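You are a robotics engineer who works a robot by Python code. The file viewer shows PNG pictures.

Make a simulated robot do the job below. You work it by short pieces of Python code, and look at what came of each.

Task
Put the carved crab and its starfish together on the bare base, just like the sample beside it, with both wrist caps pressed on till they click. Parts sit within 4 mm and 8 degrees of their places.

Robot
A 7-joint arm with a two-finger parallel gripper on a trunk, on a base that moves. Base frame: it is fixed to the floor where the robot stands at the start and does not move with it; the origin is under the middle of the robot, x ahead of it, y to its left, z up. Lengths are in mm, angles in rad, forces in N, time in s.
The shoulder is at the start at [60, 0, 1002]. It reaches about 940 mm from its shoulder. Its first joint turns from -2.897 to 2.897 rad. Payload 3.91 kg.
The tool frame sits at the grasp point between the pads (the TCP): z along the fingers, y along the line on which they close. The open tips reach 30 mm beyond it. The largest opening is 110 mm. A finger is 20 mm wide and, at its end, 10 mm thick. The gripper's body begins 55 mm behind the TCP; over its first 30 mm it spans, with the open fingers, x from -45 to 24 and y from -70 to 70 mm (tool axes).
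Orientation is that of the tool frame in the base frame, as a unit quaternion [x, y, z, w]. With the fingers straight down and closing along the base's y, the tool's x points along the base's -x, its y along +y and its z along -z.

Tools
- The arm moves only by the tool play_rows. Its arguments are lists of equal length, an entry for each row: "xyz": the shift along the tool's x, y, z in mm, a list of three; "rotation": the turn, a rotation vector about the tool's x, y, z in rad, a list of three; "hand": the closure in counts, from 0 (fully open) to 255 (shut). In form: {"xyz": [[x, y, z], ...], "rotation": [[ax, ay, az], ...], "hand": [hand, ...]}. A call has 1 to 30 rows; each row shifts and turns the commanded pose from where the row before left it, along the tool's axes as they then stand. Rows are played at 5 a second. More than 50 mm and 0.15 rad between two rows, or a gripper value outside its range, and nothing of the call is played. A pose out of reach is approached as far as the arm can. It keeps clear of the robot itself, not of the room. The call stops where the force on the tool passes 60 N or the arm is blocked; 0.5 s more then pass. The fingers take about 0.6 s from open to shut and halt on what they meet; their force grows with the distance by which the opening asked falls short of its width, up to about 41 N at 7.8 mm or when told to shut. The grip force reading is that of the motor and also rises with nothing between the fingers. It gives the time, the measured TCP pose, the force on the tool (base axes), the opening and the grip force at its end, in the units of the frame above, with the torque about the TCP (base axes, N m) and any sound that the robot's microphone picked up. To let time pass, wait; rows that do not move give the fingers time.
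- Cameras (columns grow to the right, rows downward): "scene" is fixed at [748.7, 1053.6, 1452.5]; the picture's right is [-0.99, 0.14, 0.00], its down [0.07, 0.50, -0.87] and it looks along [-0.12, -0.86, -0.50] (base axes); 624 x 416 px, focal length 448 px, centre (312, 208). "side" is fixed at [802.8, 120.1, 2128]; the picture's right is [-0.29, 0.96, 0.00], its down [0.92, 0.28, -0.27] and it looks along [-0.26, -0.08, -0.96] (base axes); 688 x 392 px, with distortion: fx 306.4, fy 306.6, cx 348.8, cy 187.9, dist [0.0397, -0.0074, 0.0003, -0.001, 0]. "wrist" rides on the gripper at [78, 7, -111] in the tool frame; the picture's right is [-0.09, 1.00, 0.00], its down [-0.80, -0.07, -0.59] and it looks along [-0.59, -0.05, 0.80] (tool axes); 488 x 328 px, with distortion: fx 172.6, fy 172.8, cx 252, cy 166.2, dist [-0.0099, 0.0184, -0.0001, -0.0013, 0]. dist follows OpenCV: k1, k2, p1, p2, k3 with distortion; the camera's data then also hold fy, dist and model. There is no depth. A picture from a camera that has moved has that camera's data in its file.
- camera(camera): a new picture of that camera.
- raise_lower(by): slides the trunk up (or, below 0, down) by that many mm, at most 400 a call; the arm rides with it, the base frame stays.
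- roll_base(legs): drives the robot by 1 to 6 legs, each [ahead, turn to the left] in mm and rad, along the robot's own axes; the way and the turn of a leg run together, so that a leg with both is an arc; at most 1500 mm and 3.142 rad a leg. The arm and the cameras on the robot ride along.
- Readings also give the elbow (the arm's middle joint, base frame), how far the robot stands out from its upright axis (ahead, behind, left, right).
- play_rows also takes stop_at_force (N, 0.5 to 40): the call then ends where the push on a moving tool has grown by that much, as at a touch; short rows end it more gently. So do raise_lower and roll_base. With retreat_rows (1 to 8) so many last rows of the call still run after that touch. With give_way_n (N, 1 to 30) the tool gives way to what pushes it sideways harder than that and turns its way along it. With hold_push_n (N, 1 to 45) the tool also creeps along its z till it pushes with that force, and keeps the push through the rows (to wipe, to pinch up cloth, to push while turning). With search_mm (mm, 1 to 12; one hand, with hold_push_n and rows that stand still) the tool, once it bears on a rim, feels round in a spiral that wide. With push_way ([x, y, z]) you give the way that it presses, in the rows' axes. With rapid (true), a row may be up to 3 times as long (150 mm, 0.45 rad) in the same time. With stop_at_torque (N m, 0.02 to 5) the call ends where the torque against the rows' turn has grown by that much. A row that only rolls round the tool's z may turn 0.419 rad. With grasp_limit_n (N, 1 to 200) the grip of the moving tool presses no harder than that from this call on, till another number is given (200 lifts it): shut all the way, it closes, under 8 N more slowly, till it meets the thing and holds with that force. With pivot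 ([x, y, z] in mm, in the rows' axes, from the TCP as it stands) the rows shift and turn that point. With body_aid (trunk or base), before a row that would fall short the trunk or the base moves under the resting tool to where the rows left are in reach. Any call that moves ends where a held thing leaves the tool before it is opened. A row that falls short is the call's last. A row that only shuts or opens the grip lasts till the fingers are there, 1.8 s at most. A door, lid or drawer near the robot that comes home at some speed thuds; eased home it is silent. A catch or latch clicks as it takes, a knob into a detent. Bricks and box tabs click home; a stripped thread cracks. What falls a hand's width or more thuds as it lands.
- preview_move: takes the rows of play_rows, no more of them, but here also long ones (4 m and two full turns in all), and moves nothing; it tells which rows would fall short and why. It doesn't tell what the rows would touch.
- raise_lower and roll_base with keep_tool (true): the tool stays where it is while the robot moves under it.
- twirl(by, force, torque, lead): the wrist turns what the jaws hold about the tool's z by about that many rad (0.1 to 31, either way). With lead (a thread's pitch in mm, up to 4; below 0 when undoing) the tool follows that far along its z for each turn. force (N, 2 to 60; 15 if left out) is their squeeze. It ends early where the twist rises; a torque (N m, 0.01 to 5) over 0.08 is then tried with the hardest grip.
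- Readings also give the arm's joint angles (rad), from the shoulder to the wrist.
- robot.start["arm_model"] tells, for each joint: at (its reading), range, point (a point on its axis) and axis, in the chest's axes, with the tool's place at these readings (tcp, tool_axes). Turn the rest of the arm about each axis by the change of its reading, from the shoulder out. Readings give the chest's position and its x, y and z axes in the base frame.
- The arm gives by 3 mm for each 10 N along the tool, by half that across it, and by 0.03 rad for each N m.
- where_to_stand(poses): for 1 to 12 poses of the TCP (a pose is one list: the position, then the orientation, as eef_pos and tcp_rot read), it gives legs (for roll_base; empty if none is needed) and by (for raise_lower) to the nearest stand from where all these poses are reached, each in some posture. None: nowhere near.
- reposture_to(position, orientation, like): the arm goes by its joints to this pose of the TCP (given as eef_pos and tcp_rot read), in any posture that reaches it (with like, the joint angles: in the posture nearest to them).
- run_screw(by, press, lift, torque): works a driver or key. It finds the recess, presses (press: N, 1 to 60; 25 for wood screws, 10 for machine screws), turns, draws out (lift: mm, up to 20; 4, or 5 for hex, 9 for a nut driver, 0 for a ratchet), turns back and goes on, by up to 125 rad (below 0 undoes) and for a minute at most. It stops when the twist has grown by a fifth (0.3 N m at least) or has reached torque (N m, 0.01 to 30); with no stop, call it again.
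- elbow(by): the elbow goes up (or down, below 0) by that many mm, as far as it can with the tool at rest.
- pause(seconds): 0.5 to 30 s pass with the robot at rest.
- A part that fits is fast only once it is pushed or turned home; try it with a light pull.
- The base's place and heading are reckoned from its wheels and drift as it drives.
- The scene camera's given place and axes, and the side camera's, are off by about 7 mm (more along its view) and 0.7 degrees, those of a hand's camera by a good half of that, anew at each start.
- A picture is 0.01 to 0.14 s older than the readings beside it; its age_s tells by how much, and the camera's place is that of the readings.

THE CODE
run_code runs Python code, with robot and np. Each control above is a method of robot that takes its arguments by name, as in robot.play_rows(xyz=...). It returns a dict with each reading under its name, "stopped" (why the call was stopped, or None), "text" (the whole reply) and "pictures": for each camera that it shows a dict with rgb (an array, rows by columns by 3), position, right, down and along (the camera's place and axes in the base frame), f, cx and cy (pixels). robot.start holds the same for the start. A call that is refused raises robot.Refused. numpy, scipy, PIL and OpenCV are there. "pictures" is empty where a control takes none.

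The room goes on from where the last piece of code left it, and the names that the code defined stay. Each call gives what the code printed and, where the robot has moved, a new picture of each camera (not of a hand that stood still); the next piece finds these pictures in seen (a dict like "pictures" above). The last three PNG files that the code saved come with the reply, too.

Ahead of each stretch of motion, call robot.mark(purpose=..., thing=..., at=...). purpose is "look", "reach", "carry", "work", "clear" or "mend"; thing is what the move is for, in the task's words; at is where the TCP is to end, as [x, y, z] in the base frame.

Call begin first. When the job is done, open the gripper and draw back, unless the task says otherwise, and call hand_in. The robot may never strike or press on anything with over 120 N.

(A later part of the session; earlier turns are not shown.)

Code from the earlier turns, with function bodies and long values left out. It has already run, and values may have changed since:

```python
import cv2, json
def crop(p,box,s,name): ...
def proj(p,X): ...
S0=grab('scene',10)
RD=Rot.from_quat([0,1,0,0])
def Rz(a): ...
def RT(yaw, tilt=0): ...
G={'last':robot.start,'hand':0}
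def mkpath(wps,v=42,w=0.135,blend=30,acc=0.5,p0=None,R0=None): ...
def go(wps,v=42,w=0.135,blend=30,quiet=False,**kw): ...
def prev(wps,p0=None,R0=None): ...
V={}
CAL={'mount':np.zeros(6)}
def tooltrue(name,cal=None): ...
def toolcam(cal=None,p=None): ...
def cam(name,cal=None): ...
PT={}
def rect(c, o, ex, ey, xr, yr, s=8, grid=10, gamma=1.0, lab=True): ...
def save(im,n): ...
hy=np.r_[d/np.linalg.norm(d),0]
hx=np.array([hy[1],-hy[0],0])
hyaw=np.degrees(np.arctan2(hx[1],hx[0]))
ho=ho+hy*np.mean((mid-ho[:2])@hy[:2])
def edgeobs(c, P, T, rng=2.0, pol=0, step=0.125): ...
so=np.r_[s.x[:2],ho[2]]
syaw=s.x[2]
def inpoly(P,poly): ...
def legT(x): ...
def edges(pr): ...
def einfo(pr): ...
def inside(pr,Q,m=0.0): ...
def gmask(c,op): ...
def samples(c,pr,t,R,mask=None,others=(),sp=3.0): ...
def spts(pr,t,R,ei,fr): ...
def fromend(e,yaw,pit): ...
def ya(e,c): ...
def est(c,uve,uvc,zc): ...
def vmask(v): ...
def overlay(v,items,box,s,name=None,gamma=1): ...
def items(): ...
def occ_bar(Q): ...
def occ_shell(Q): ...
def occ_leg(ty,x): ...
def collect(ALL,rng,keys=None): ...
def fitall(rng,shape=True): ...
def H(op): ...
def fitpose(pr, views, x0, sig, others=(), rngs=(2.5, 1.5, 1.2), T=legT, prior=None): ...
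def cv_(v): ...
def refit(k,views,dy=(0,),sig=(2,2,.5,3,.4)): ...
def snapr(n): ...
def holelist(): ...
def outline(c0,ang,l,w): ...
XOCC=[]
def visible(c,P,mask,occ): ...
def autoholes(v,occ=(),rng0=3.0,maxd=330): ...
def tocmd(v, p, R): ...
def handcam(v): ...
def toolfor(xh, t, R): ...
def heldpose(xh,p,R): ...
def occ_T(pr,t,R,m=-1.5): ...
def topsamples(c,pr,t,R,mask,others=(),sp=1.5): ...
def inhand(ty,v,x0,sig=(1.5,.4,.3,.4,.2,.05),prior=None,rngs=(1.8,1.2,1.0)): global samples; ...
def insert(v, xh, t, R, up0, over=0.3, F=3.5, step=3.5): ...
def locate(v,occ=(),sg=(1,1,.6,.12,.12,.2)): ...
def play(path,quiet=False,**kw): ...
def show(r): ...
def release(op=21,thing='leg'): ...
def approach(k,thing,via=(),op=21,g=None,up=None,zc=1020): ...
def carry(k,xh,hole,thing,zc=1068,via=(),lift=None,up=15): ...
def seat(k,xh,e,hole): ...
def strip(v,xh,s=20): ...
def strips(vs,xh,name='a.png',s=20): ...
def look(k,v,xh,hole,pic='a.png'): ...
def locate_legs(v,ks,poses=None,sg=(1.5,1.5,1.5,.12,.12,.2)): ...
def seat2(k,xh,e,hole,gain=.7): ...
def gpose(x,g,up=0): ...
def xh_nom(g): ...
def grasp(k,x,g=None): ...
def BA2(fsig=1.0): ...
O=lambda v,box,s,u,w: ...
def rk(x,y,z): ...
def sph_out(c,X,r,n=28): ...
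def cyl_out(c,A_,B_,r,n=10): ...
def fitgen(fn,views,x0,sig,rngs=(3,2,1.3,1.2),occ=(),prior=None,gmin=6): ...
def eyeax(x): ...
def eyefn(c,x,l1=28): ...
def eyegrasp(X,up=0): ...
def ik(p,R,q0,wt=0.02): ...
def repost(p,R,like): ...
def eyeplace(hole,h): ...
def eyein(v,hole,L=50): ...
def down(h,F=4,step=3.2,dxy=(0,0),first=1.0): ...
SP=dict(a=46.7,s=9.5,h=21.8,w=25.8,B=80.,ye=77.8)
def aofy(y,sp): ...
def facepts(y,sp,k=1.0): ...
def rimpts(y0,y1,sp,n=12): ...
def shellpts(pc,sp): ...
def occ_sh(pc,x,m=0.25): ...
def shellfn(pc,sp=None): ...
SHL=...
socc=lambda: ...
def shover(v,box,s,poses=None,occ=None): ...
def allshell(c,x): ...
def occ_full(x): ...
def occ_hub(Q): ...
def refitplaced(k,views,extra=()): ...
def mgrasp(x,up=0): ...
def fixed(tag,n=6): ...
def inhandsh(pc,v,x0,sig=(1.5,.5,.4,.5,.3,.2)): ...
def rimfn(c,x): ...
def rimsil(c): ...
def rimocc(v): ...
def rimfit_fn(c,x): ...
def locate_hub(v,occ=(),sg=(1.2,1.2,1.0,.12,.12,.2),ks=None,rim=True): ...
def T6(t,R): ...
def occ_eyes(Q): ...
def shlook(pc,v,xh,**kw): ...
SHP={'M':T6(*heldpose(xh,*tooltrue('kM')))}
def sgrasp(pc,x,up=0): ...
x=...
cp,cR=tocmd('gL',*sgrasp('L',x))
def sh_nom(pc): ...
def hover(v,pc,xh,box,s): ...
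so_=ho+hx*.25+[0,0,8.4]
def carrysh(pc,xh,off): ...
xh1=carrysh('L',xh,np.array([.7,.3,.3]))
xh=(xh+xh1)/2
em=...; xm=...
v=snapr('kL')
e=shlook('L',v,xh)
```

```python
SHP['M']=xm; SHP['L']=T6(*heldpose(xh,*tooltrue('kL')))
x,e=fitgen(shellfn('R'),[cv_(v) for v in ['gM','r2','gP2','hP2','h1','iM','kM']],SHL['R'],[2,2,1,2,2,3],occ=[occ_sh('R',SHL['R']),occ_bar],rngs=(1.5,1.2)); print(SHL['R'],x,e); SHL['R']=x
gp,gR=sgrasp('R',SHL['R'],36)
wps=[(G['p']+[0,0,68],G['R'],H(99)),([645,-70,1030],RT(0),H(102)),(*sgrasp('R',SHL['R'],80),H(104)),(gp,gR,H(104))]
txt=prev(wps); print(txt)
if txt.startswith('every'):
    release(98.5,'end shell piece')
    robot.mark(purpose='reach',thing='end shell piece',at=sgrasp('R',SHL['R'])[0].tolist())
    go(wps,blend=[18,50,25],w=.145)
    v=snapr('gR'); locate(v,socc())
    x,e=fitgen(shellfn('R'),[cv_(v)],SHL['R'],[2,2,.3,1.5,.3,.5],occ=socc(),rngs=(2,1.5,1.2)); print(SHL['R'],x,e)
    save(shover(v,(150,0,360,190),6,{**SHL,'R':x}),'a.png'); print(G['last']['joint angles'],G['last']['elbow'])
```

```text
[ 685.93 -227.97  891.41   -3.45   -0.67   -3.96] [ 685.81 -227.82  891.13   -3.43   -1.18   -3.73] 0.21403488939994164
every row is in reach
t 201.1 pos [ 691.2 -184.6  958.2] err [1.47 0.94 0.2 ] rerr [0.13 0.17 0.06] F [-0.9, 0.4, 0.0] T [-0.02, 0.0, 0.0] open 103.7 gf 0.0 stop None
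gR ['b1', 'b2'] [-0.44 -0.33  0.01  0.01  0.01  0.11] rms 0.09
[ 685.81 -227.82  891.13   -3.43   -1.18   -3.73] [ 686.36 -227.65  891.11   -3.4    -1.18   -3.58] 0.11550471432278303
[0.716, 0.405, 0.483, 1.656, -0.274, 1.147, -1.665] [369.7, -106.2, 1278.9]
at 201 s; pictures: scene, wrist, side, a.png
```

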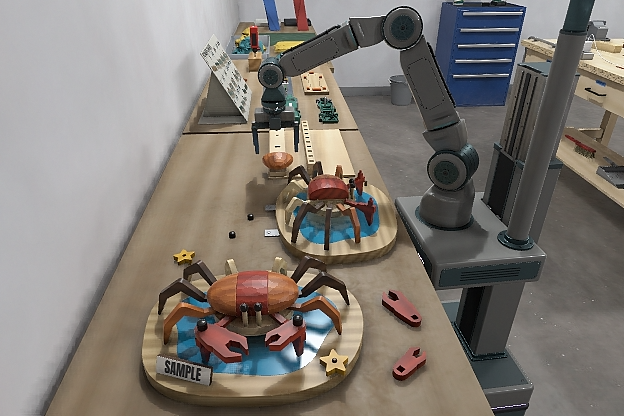

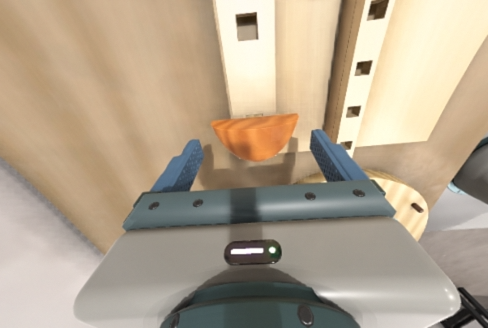

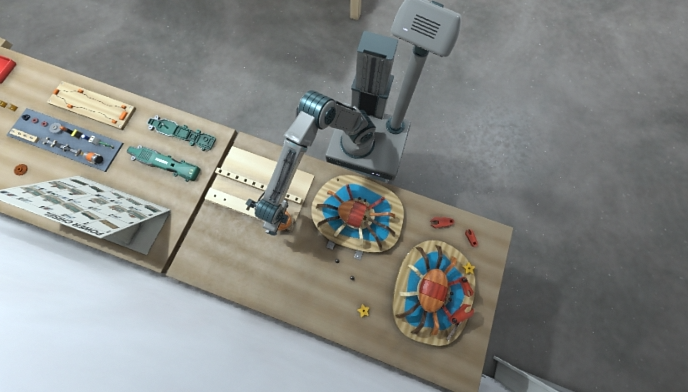

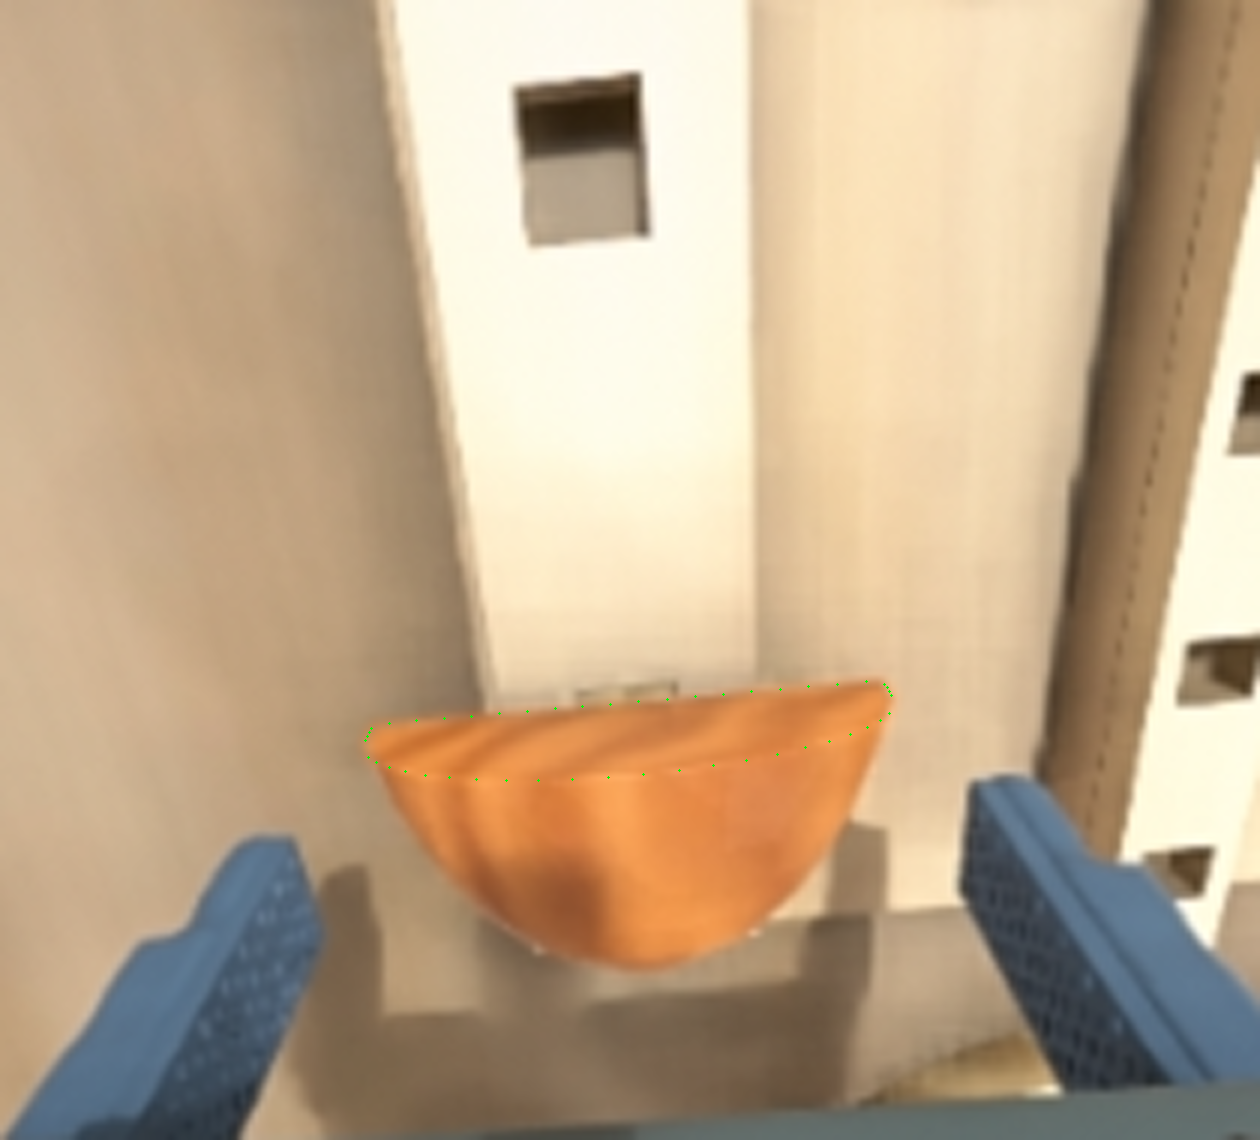

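```python
x[4]=-.5
cp,cR=tocmd('gR',*sgrasp('R',x))
play(mkpath([(cp,cR)],v=20)+[(cp,cR,255)])
v=snapr('hR'); SHL.pop('R')
xh,e=inhandsh('R',v,sh_nom('R'),sig=(1.5,.7,.5,1,.5,1)); print(xh,e,sh_nom('R'))
if -39.5<xh[0]<-36.6 and 90<G['last']['opening']<95:
    xh1=carrysh('R',xh,np.array([.3,-.3,0]))
    XOCC[:]=[occ_eyes,occ_sh('M',SHP['M'],-1.5),occ_sh('L',SHP['L'],-1.5)]
    e=shlook('R','iR',(xh+xh1)/2)
    save(hover('iR','R',xh1,(140,0,370,190),6),'a.png')
```

```text
t 203.1 pos [ 688.6 -188.7  923. ] err [ 0.57 -0.77  1.27] rerr [ 0.07 -0.05  0.2 ] F [-0.5, -0.3, 0.3] T [-0.02, 0.04, 0.0] open 90.9 gf 40.9 stop None
[-39.08  -0.39 -33.6  -89.48   0.11   1.44] 0.0918116793849326 [-38.   -0.  -33.5 -90.   -0.    0. ]
t 207.1 pos [589.3 139.8 980.9] err [1.09 1.14 1.23] rerr [ 0.38 -0.08 -0.12] F [1.2, 2.2, -0.7] T [0.06, 0.01, -0.08] open 89.7 gf 41.0 stop None
[-38.51   1.47 -33.61 -90.39   0.07   2.16] 0.14068214208547675
iR [-0.42 -0.64 -0.76  0.49 -0.27 -0.23] 336 true-cmd [ 0.9   0.15 -0.15]
peg off [ 0.11  3.16 17.98] rot [ 1.19 -0.25 -0.83]
at 207 s; pictures: scene, wrist, side, a.png
```

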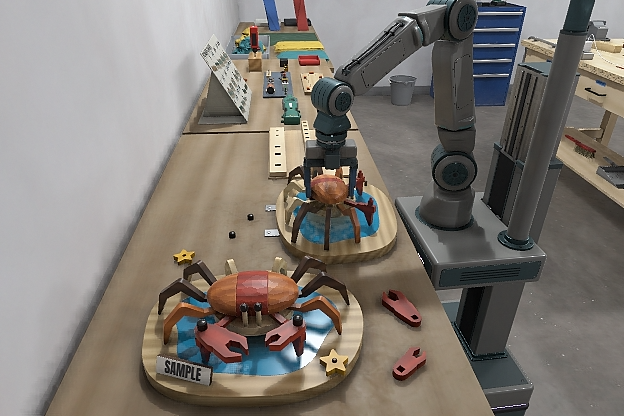

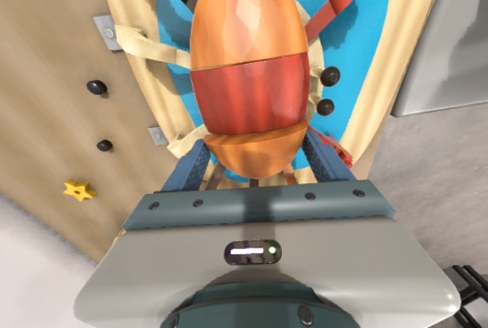

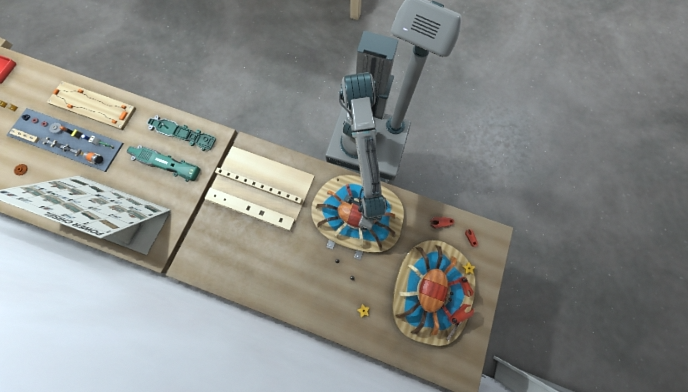

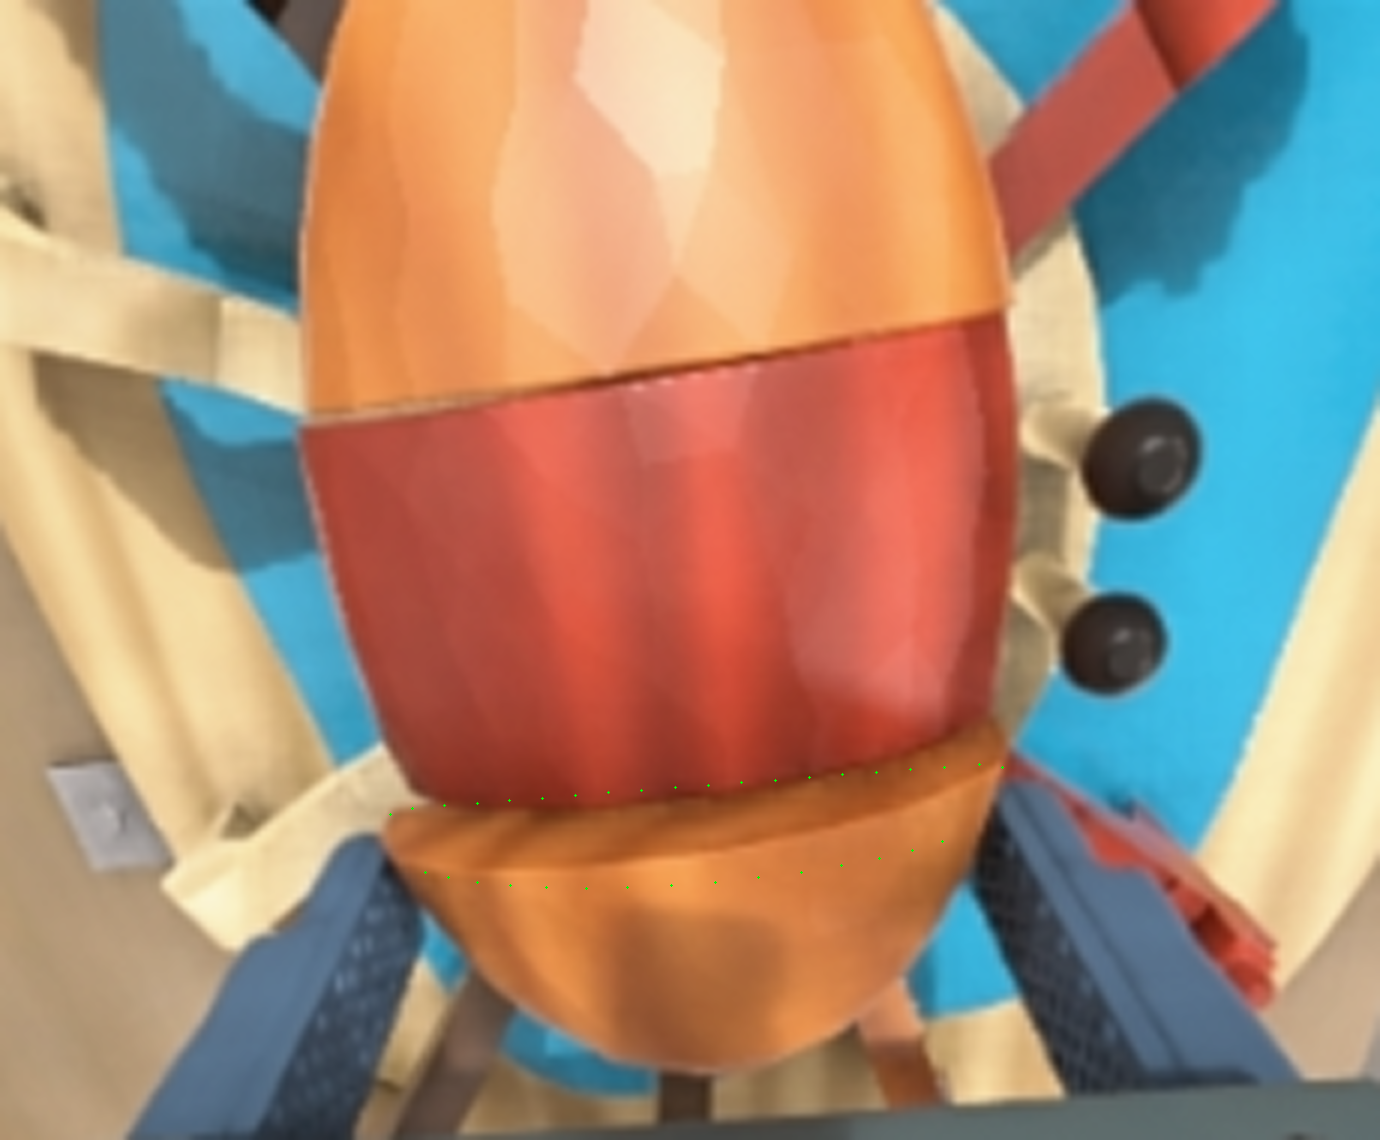

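```python
v='iR'; CAL[v]=np.zeros(6)
locate_hub(v,[occ_sh('R',T6(*heldpose(xh+[-3,0,0,0,0,0],*tooltrue(v))),-5)],sg=(1.2,1.2,1,.06,.06,.1))
c=cam(v)
xm,em=fitgen(shellfn('M'),[cv_(v)],SHP['M'],[1,1,.5,1.5,1,1.5],occ=[occ_sh('M',SHP['M']),occ_eyes],rngs=(2,1.5,1.2)); print('M',Rz(hyaw).inv().apply(xm[:3]-so_),xm[3]-hyaw,xm[4:],em)
def score(fn,c,m,x,occ):
    P,T=fn(c,x); ok=visible(c,P,m,occ); uv,n,g=edgeobs(c,P[ok],T[ok],rng=1.0); e=((proj(c,P[ok])-uv)*n).sum(1)
    return float(np.mean(np.clip((g-4)/20,0,1)*np.exp(-.5*(e/.4)**2))),int(ok.sum())
res=[]
for dyaw in (-6,-4.5,-3,3,4.5):
  for dx in (-2,-3.5):
    h0=xh+[dx,0,0,dyaw,0,0]; h0[1]+=-26*np.radians(dyaw)
    w0=T6(*heldpose(h0,*tooltrue(v))); oc=[occ_sh('R',w0),occ_sh('M',xm,-.7)]
    w,e=fitgen(shellfn('R'),[cv_(v)],w0,[2,2,.7,2,.7,1.5],occ=oc,rngs=(2,1.5,1.2),gmin=3)
    res.append((score(shellfn('R'),c,vmask(v),w,[occ_sh('R',w),oc[1]]),w))
res.sort(key=lambda r:-r[0][0])
for s_,w in res[:5]: print(s_,Rz(hyaw).inv().apply(w[:3]-so_),w[3]-hyaw,w[4:])
w=res[0][1]
save(shover(v,(180,90,330,190),9,{'R':w,'M':xm},[occ_sh('R',w),occ_sh('M',xm)]),'a.png')
sA,sB=fixed('3'); crop(V[sA],(300,150,370,220),14,'b.png')
```

```text
iR [-0.16 -0.22 -1.35  0.05 -0.03 -0.19] 282 true-cmd [ 1.15  0.57 -0.74]
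M [-1.61  0.66 -0.57] 2.3027388258777965 [-0.4   3.31] 0.12605993397206924
(0.8028084135356329, 23) [ 2.06 -0.51 16.77] 3.182810206549817 [-0.05  2.08]
(0.8026155105910753, 23) [ 2.09 -0.33 16.54] 3.307463777850205 [-0.17  2.2 ]
(0.802355045656744, 23) [ 2.03 -0.3  16.45] 3.2429175630335787 [-0.08  2.16]
(0.7963984118448488, 23) [ 2.13 -0.42 16.66] 3.3198097583500275 [-0.17  2.07]
(0.28695656952320253, 24) [ 0.67 -2.45 17.2 ] -0.2836446873399088 [ 0.15 -2.31]
at 207 s; pictures: a.png, b.png
```

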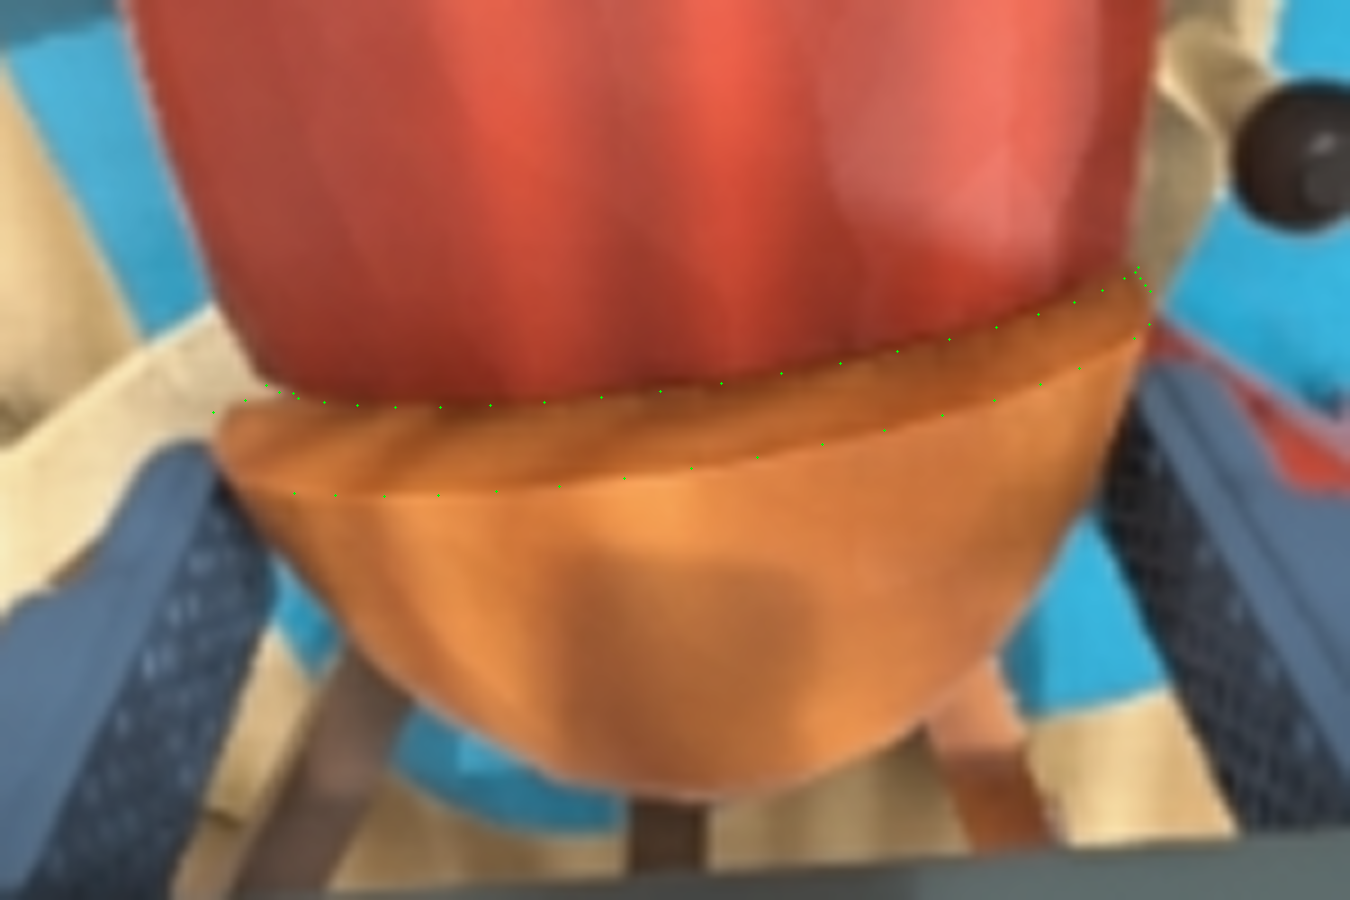

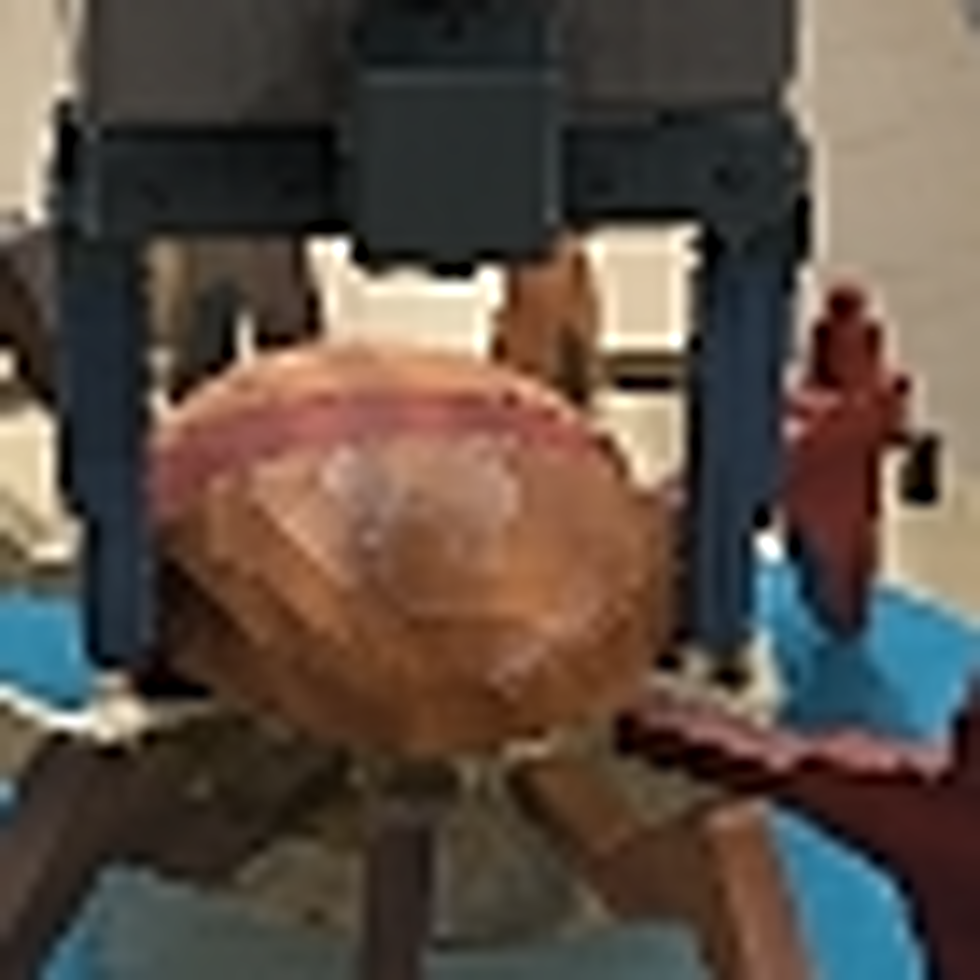

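```python
from scipy.spatial import ConvexHull
def domeverts(pc,hp=1.0,ds=0):
    sg=1 if pc=='R' else -1; ys=np.linspace(26.2,77.8,6); th=np.linspace(0,np.pi,17); Vv=[]
    for y in ys:
        k=aofy(y,SP)/SP['a']; Vv.append(np.c_[SP['a']*k*np.cos(th),0*th+sg*y,SP['s']+ds*(1-k)+SP['h']*k**hp*np.sin(th)])
    return np.vstack(Vv)
def domesil(pc,c,x,hp=1.0):
    t,R=legT(x); Vv=domeverts(pc); uv=proj(c,R.apply(Vv)+t); h=ConvexHull(uv).vertices; out=[]
    for i,j in zip(h,np.roll(h,-1)):
        if min(abs(Vv[i,1]),abs(Vv[j,1]))>35:
            n=max(1,int(np.linalg.norm(uv[i]-uv[j])/2.5)); out+=[(i,j,(k+.5)/n) for k in range(n)]
    return np.array(out)
def fullfn(pc,S,free=False):
    I=S[:,0].astype(int);J=S[:,1].astype(int);f=S[:,2:]
    def fn(c,x):
        P,T=shellfn(pc)(c,x[:6]); t,R=legT(x[:6]); Vv=domeverts(pc,*(x[6:] if free else DP)); D=Vv[J]-Vv[I]
        return np.vstack([P,R.apply(Vv[I]+f*D)+t]),np.vstack([T,R.apply(D/np.linalg.norm(D,axis=1)[:,None])])
    return fn
xl=np.array([-37.4,.18,-33.42,90,0,.05]); DP=(1.,0)
c=handcam('iL'); S=domesil('L',c,xl)
y,e=fitgen(fullfn('L',S,True),[(handcam(u),vmask(u)) for u in('iL','kL')],np.r_[xl,1,0],[.05]*6+[.5,1],occ=[occ_sh('L',xl,1.5)],rngs=(3,2,1.3)); print(y,e); DP=tuple(y[6:])
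def w2h(w,v):
    p,R=tooltrue(v); RF=R*RD.inv(); t,Rw=legT(w); return T6(RF.inv().apply(t-p),RF.inv()*Rw)
snapr('iR2'); CAL['iR2']=CAL['iR'].copy(); print('change',np.abs(V['iR2']['rgb'].astype(float)-V['iR']['rgb'])[120:180,200:310].mean())
for u,h0 in [('hL',xl),('hR',xh),('iR2',w2h(w,'iR'))]:
    c=handcam(u); pc=u[1]; h=h0
    oc=[occ_sh(pc,h,1.5)]+([occ_sh('M',w2h(xm,'iR'),-.7)] if u[0]=='i' else [])
    for i in range(2):
        S=domesil(pc,c,h); h,e=fitgen(fullfn(pc,S),[(c,vmask(u))],h,[2,2,.3,2,.3,3],occ=oc,rngs=(2,1.3),gmin=3)
    print(u,h,e)
xh2=h; P=fullfn('R',S)(c,h)[0]; save(overlay(c,[P[visible(c,P,vmask(u),oc)]],(180,100,330,190),9),'a.png')
t,R=heldpose(xh2,*tooltrue('iR')); print(Rz(hyaw).inv().apply(t+R.apply([0,34,-20])-so_)-[0,34,-20],np.degrees((Rz(hyaw).inv()*R).as_rotvec()))
```

```text
[-37.37   0.19 -33.39  90.01   0.     0.05   0.99  -0.26] 0.13500503408542458
change 1.100050505050505
hL [-37.34   0.26 -33.29  90.11   0.03   0.38] 0.21561698933613593
hR [-38.79   0.01 -34.12 -89.44   0.09   0.72] 0.1753399606225033
iR2 [-41.74  -1.56 -35.28 -85.8    0.04   2.07] 0.21213026904252605
[-0.31  0.21 15.97] [1.01 0.12 3.35]
at 207 s; pictures: a.png
```

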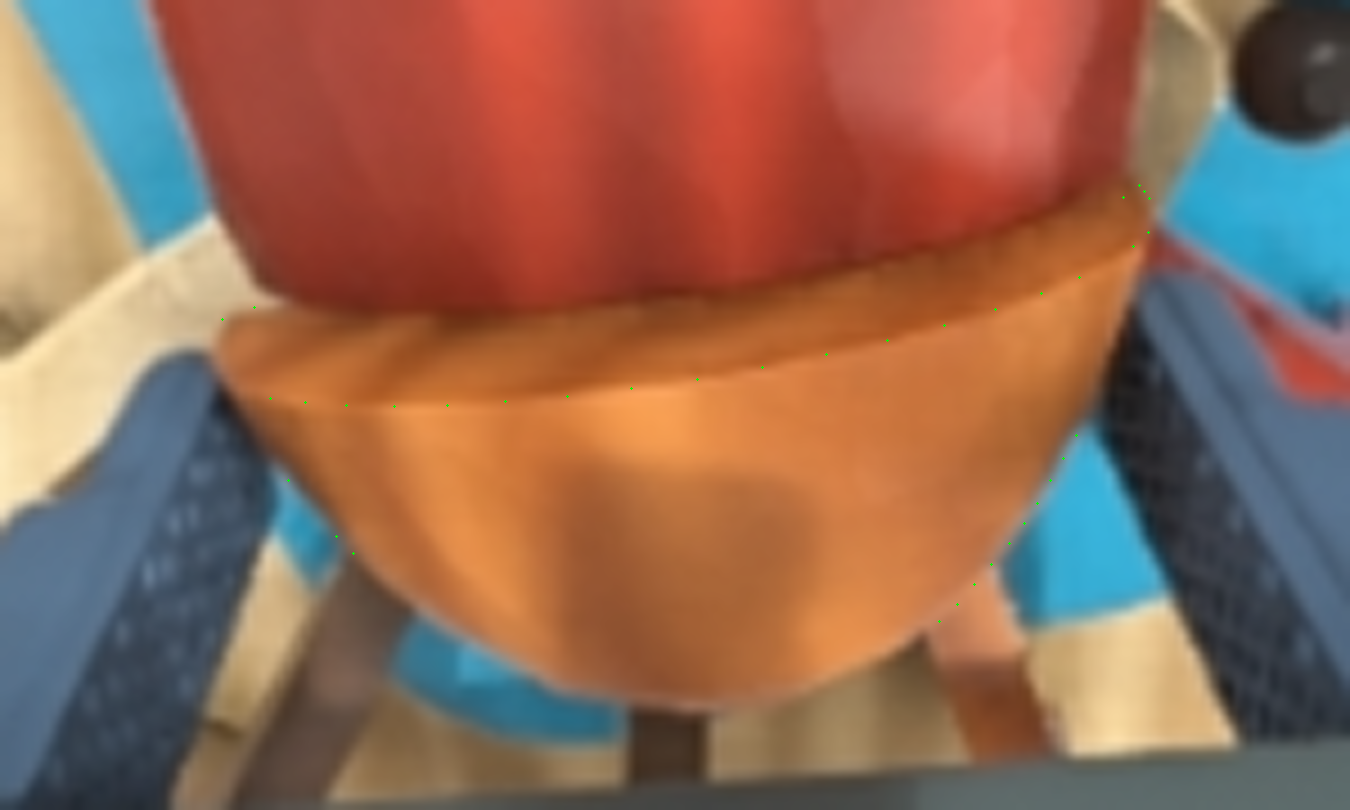

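```python
robot.mark(purpose='mend',thing='end shell piece',at=toolfor(xh2,so_,Rz(hyaw))[0].tolist())
cp,cR=tocmd('iR',*toolfor(xh2,so_+[0,0,16.2]+hy*.45,Rz(hyaw))); print(cp-G['p'])
go([(cp,cR)],w=.04)
v=snapr('jR')
locate_hub(v,[occ_sh('R',T6(*heldpose(xh2,*tooltrue(v))),-3)],sg=(1.2,1.2,1,.06,.06,.1))
xm,em=fitgen(shellfn('M'),[cv_(v)],xm,[1,1,.5,1.5,1,1.5],occ=[occ_sh('M',xm),occ_eyes],rngs=(2,1.5,1.2),prior=SHP['M']); print('M',Rz(hyaw).inv().apply(xm[:3]-so_),xm[3]-hyaw,xm[4:],em)
_gm=gmask
def gmask(c,op):
    tc=toolcam(); m=np.zeros((328,488),np.uint8)
    cv2.fillPoly(m,[np.array([(118,222),(137,192),(375,179),(397,200),(397,215),(470,300),(470,328),(65,328),(65,300)])],1)
    for sg in(-1,1):
        for z0,z1,t in((0,30.5,10),(-60,3,15)):
            q=proj(tc,[(x,sg*(op/2+y),z) for x in(-10.3,10.3) for y in(0,t) for z in(z0,z1)])
            cv2.fillConvexPoly(m,cv2.convexHull(q.round().astype(np.int32)),1)
    return cv2.dilate(m,np.ones((3,3),np.uint8))
c=handcam(v); h=xh2; oc=[occ_sh('R',h,2.5),occ_sh('M',w2h(xm,v),-.7)]
for i in range(2):
    S=domesil('R',c,h); h,e=fitgen(fullfn('R',S),[(c,vmask(v))],h,[2,2,.3,2,.3,2],occ=oc,rngs=(2,1.3),gmin=3)
print(h,e); xh3=h
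P=fullfn('R',S)(c,h)[0]; save(overlay(c,[P[visible(c,P,vmask(v),oc)]],(170,40,340,190),7),'a.png')
t,R=heldpose(xh3,*tooltrue(v)); print(Rz(hyaw).inv().apply(t+R.apply([0,34,-20])-so_)-[0,34,-20],np.degrees((Rz(hyaw).inv()*R).as_rotvec()))
```

```text
[0.76 1.06 0.08]
t 208.0 pos [589.3 139.6 981.1] err [ 0.33 -0.13  1.34] rerr [-0.07  0.01 -0.1 ] F [-0.3, 0.7, -0.4] T [-0.02, -0.03, 0.0] open 89.7 gf 40.7 stop None
jR [-0.18 -0.25 -1.78  0.05 -0.02 -0.01] 287 true-cmd [ 0.6  -0.67 -0.96]
M [-1.65 -0.58  0.07] 0.9092134449569413 [-0.31  2.06] 0.15926243723204167
[-41.96  -1.55 -35.26 -85.67   0.11   1.49] 0.2837476364155874
[-0.66 -1.65 15.75] [-0.99  0.1   0.41]
at 208 s; pictures: scene, wrist, side, a.png
```

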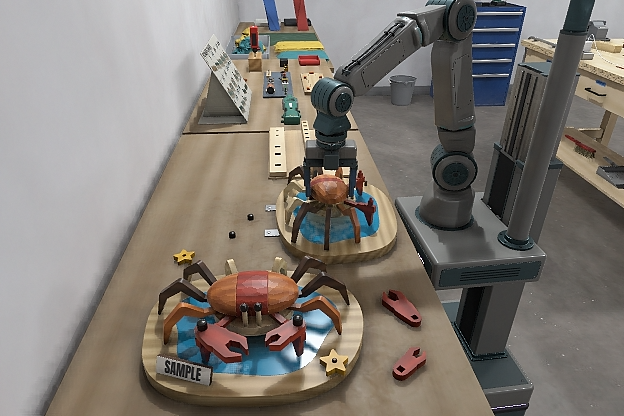

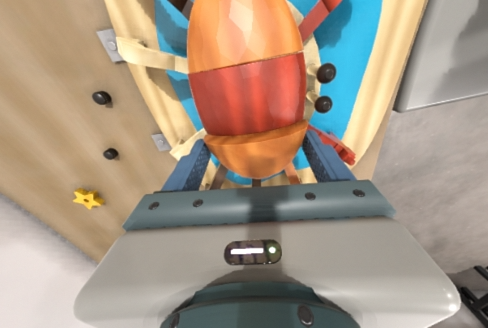

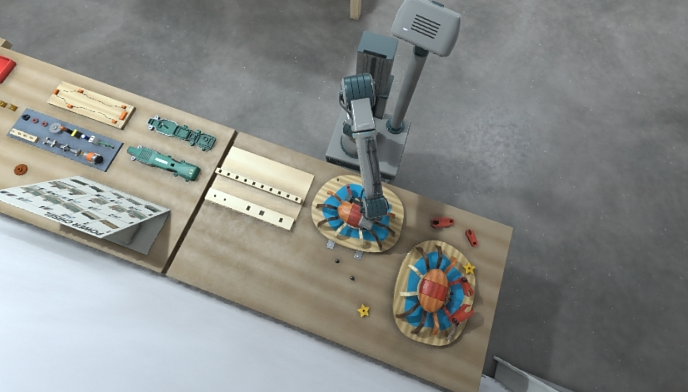

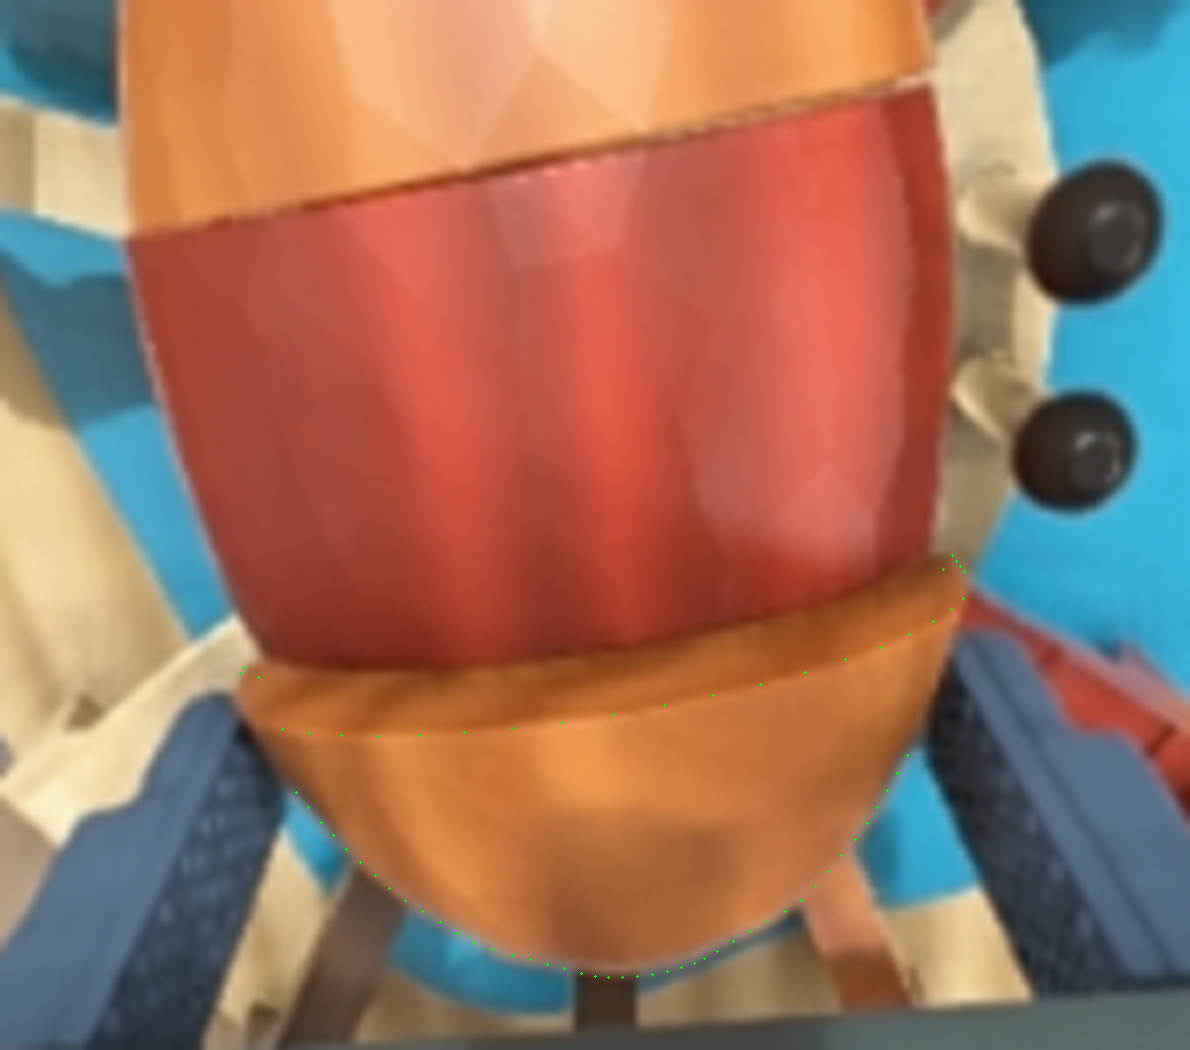

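```python
robot.mark(purpose='carry',thing='end shell piece',at=toolfor(xh3,so_,Rz(hyaw))[0].tolist())
xh=xh3.copy(); xh[5]=1.7
r=insert('jR',xh,so_-hy*.3,Rz(hyaw),14.5,over=1.5,step=3.0,F=4.5)
v=snapr('kR'); 
locate_hub(v,[occ_sh('R',T6(*heldpose(xh,*tooltrue(v))),-3)],sg=(1.2,1.2,1,.06,.06,.1))
t,R=heldpose(xh,*tooltrue(v)); print(Rz(hyaw).inv().apply(t+R.apply([0,34,-20])-so_)-[0,34,-20],np.degrees((Rz(hyaw).inv()*R).as_rotvec()))
c=handcam(v); P=fullfn('R',S)(c,xh)[0]; save(overlay(c,[P[visible(c,P,vmask(v),oc)]],(170,40,340,190),7),'a.png')
```

```text
t 210.2 pos [589.8 140.4 964.2] err [ 0.17  0.19 -0.  ] rerr [-0.2   0.11 -0.1 ] F [-0.6, -0.1, -0.3] T [-0.02, 0.03, -0.02] open 89.6 gf 40.6 stop stopped in row 7: the force on the tool changed by as much as was asked; the commanded pos
left to seat [0.17 0.19 0.19]
kR [-0.02 -0.19 -0.56  0.1  -0.02 -0.25] 353 true-cmd [ 0.75 -0.16 -1.1 ]
[0.05 0.26 0.04] [ 0.03  0.02 -0.32]
at 210 s; pictures: scene, wrist, side, a.png
```

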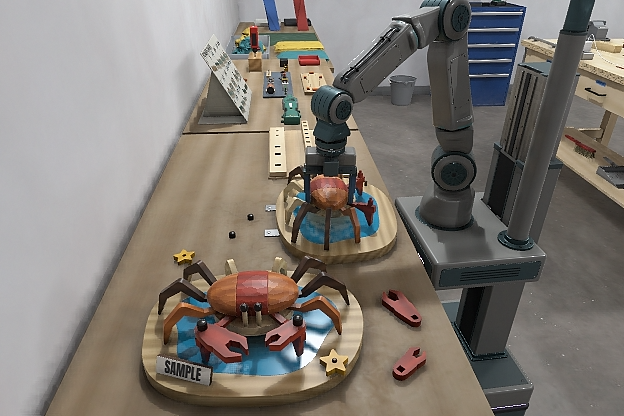

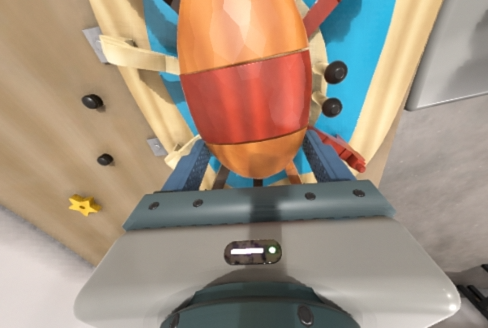

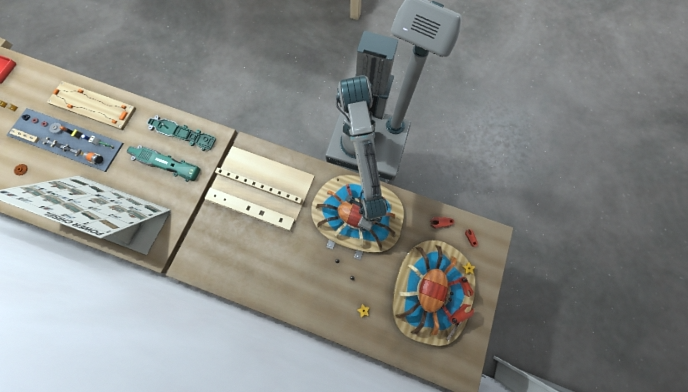

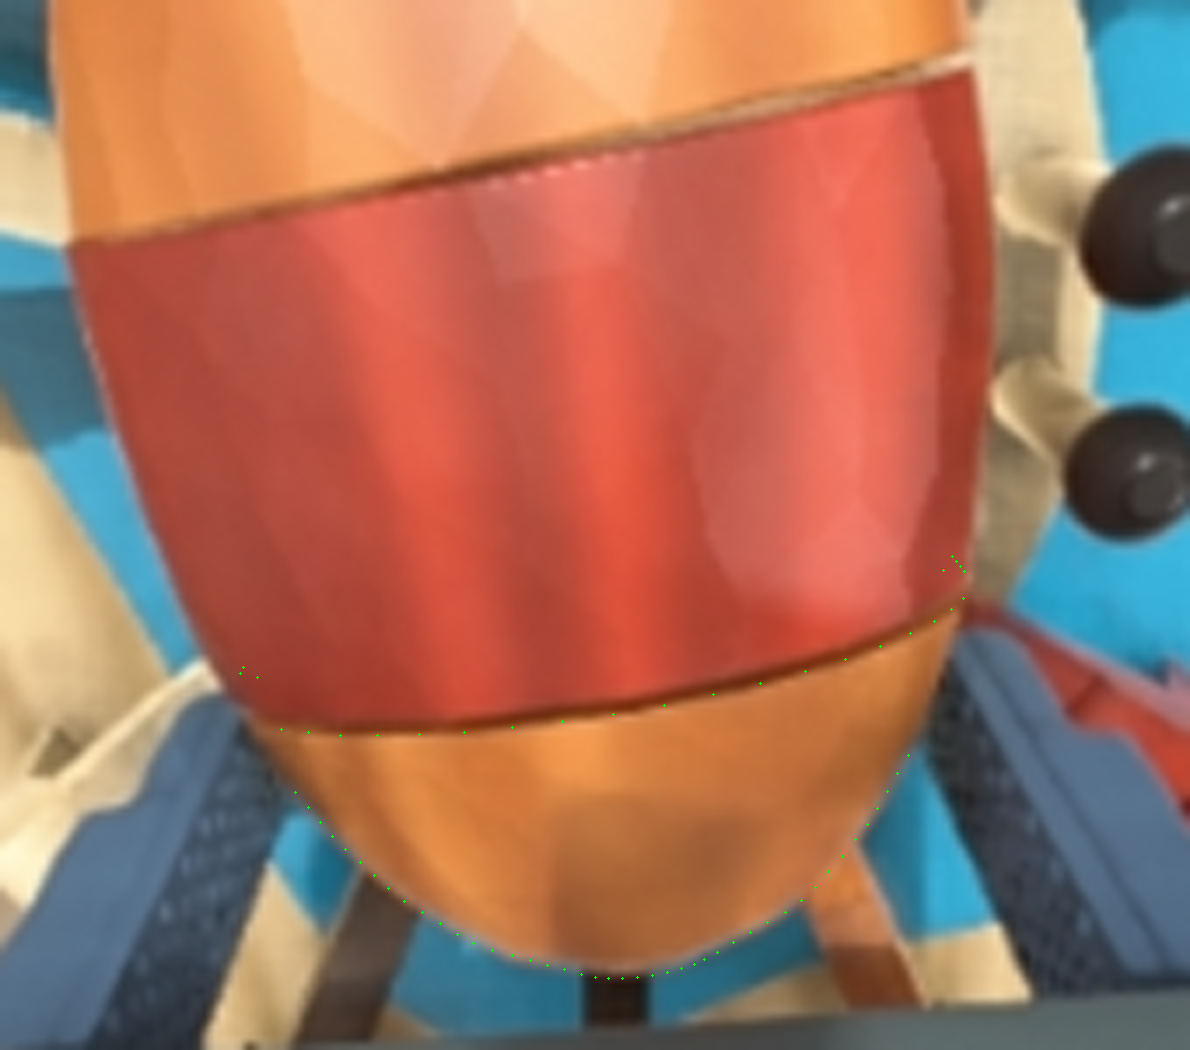

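```python
SHP['R']=T6(*heldpose(xh,*tooltrue('kR'))); SHP['M']=np.r_[so_-hx*.5,hyaw+.8,0,0]
XOCC[:]=[occ_eyes]+[occ_sh(k,x,-1.5) for k,x in SHP.items()]
print(PT['claw1h'],PT['claw2h'],PT['star'],PT['cap1'],PT['br1'])
X=[1,0,0];Y=[0,1,0]
ims=[rect(v,[0,0,872],X,Y,(440,630),(370,620),s=3.5) for v in ['scene','side','kD3']]
save(np.hstack(ims),'a.png')
sx=Rz(syaw).apply([1,0,0]); sy=Rz(syaw).apply([0,1,0])
ims=[rect(v,so+[0,0,27],sy,-sx,(-110,110),(60,175),s=6) for v in ['scene','side']]
save(np.vstack(ims),'b.png')
crop(S0,(372,280,436,388),10,'c.png')
```

```text
[489.64 476.68 872.84] [549.6  584.41 871.81] [924.3  224.62 870.91] [777.53  72.88 865.99] [727.88  28.25 862.11]
at 210 s; pictures: a.png, b.png, c.png
```

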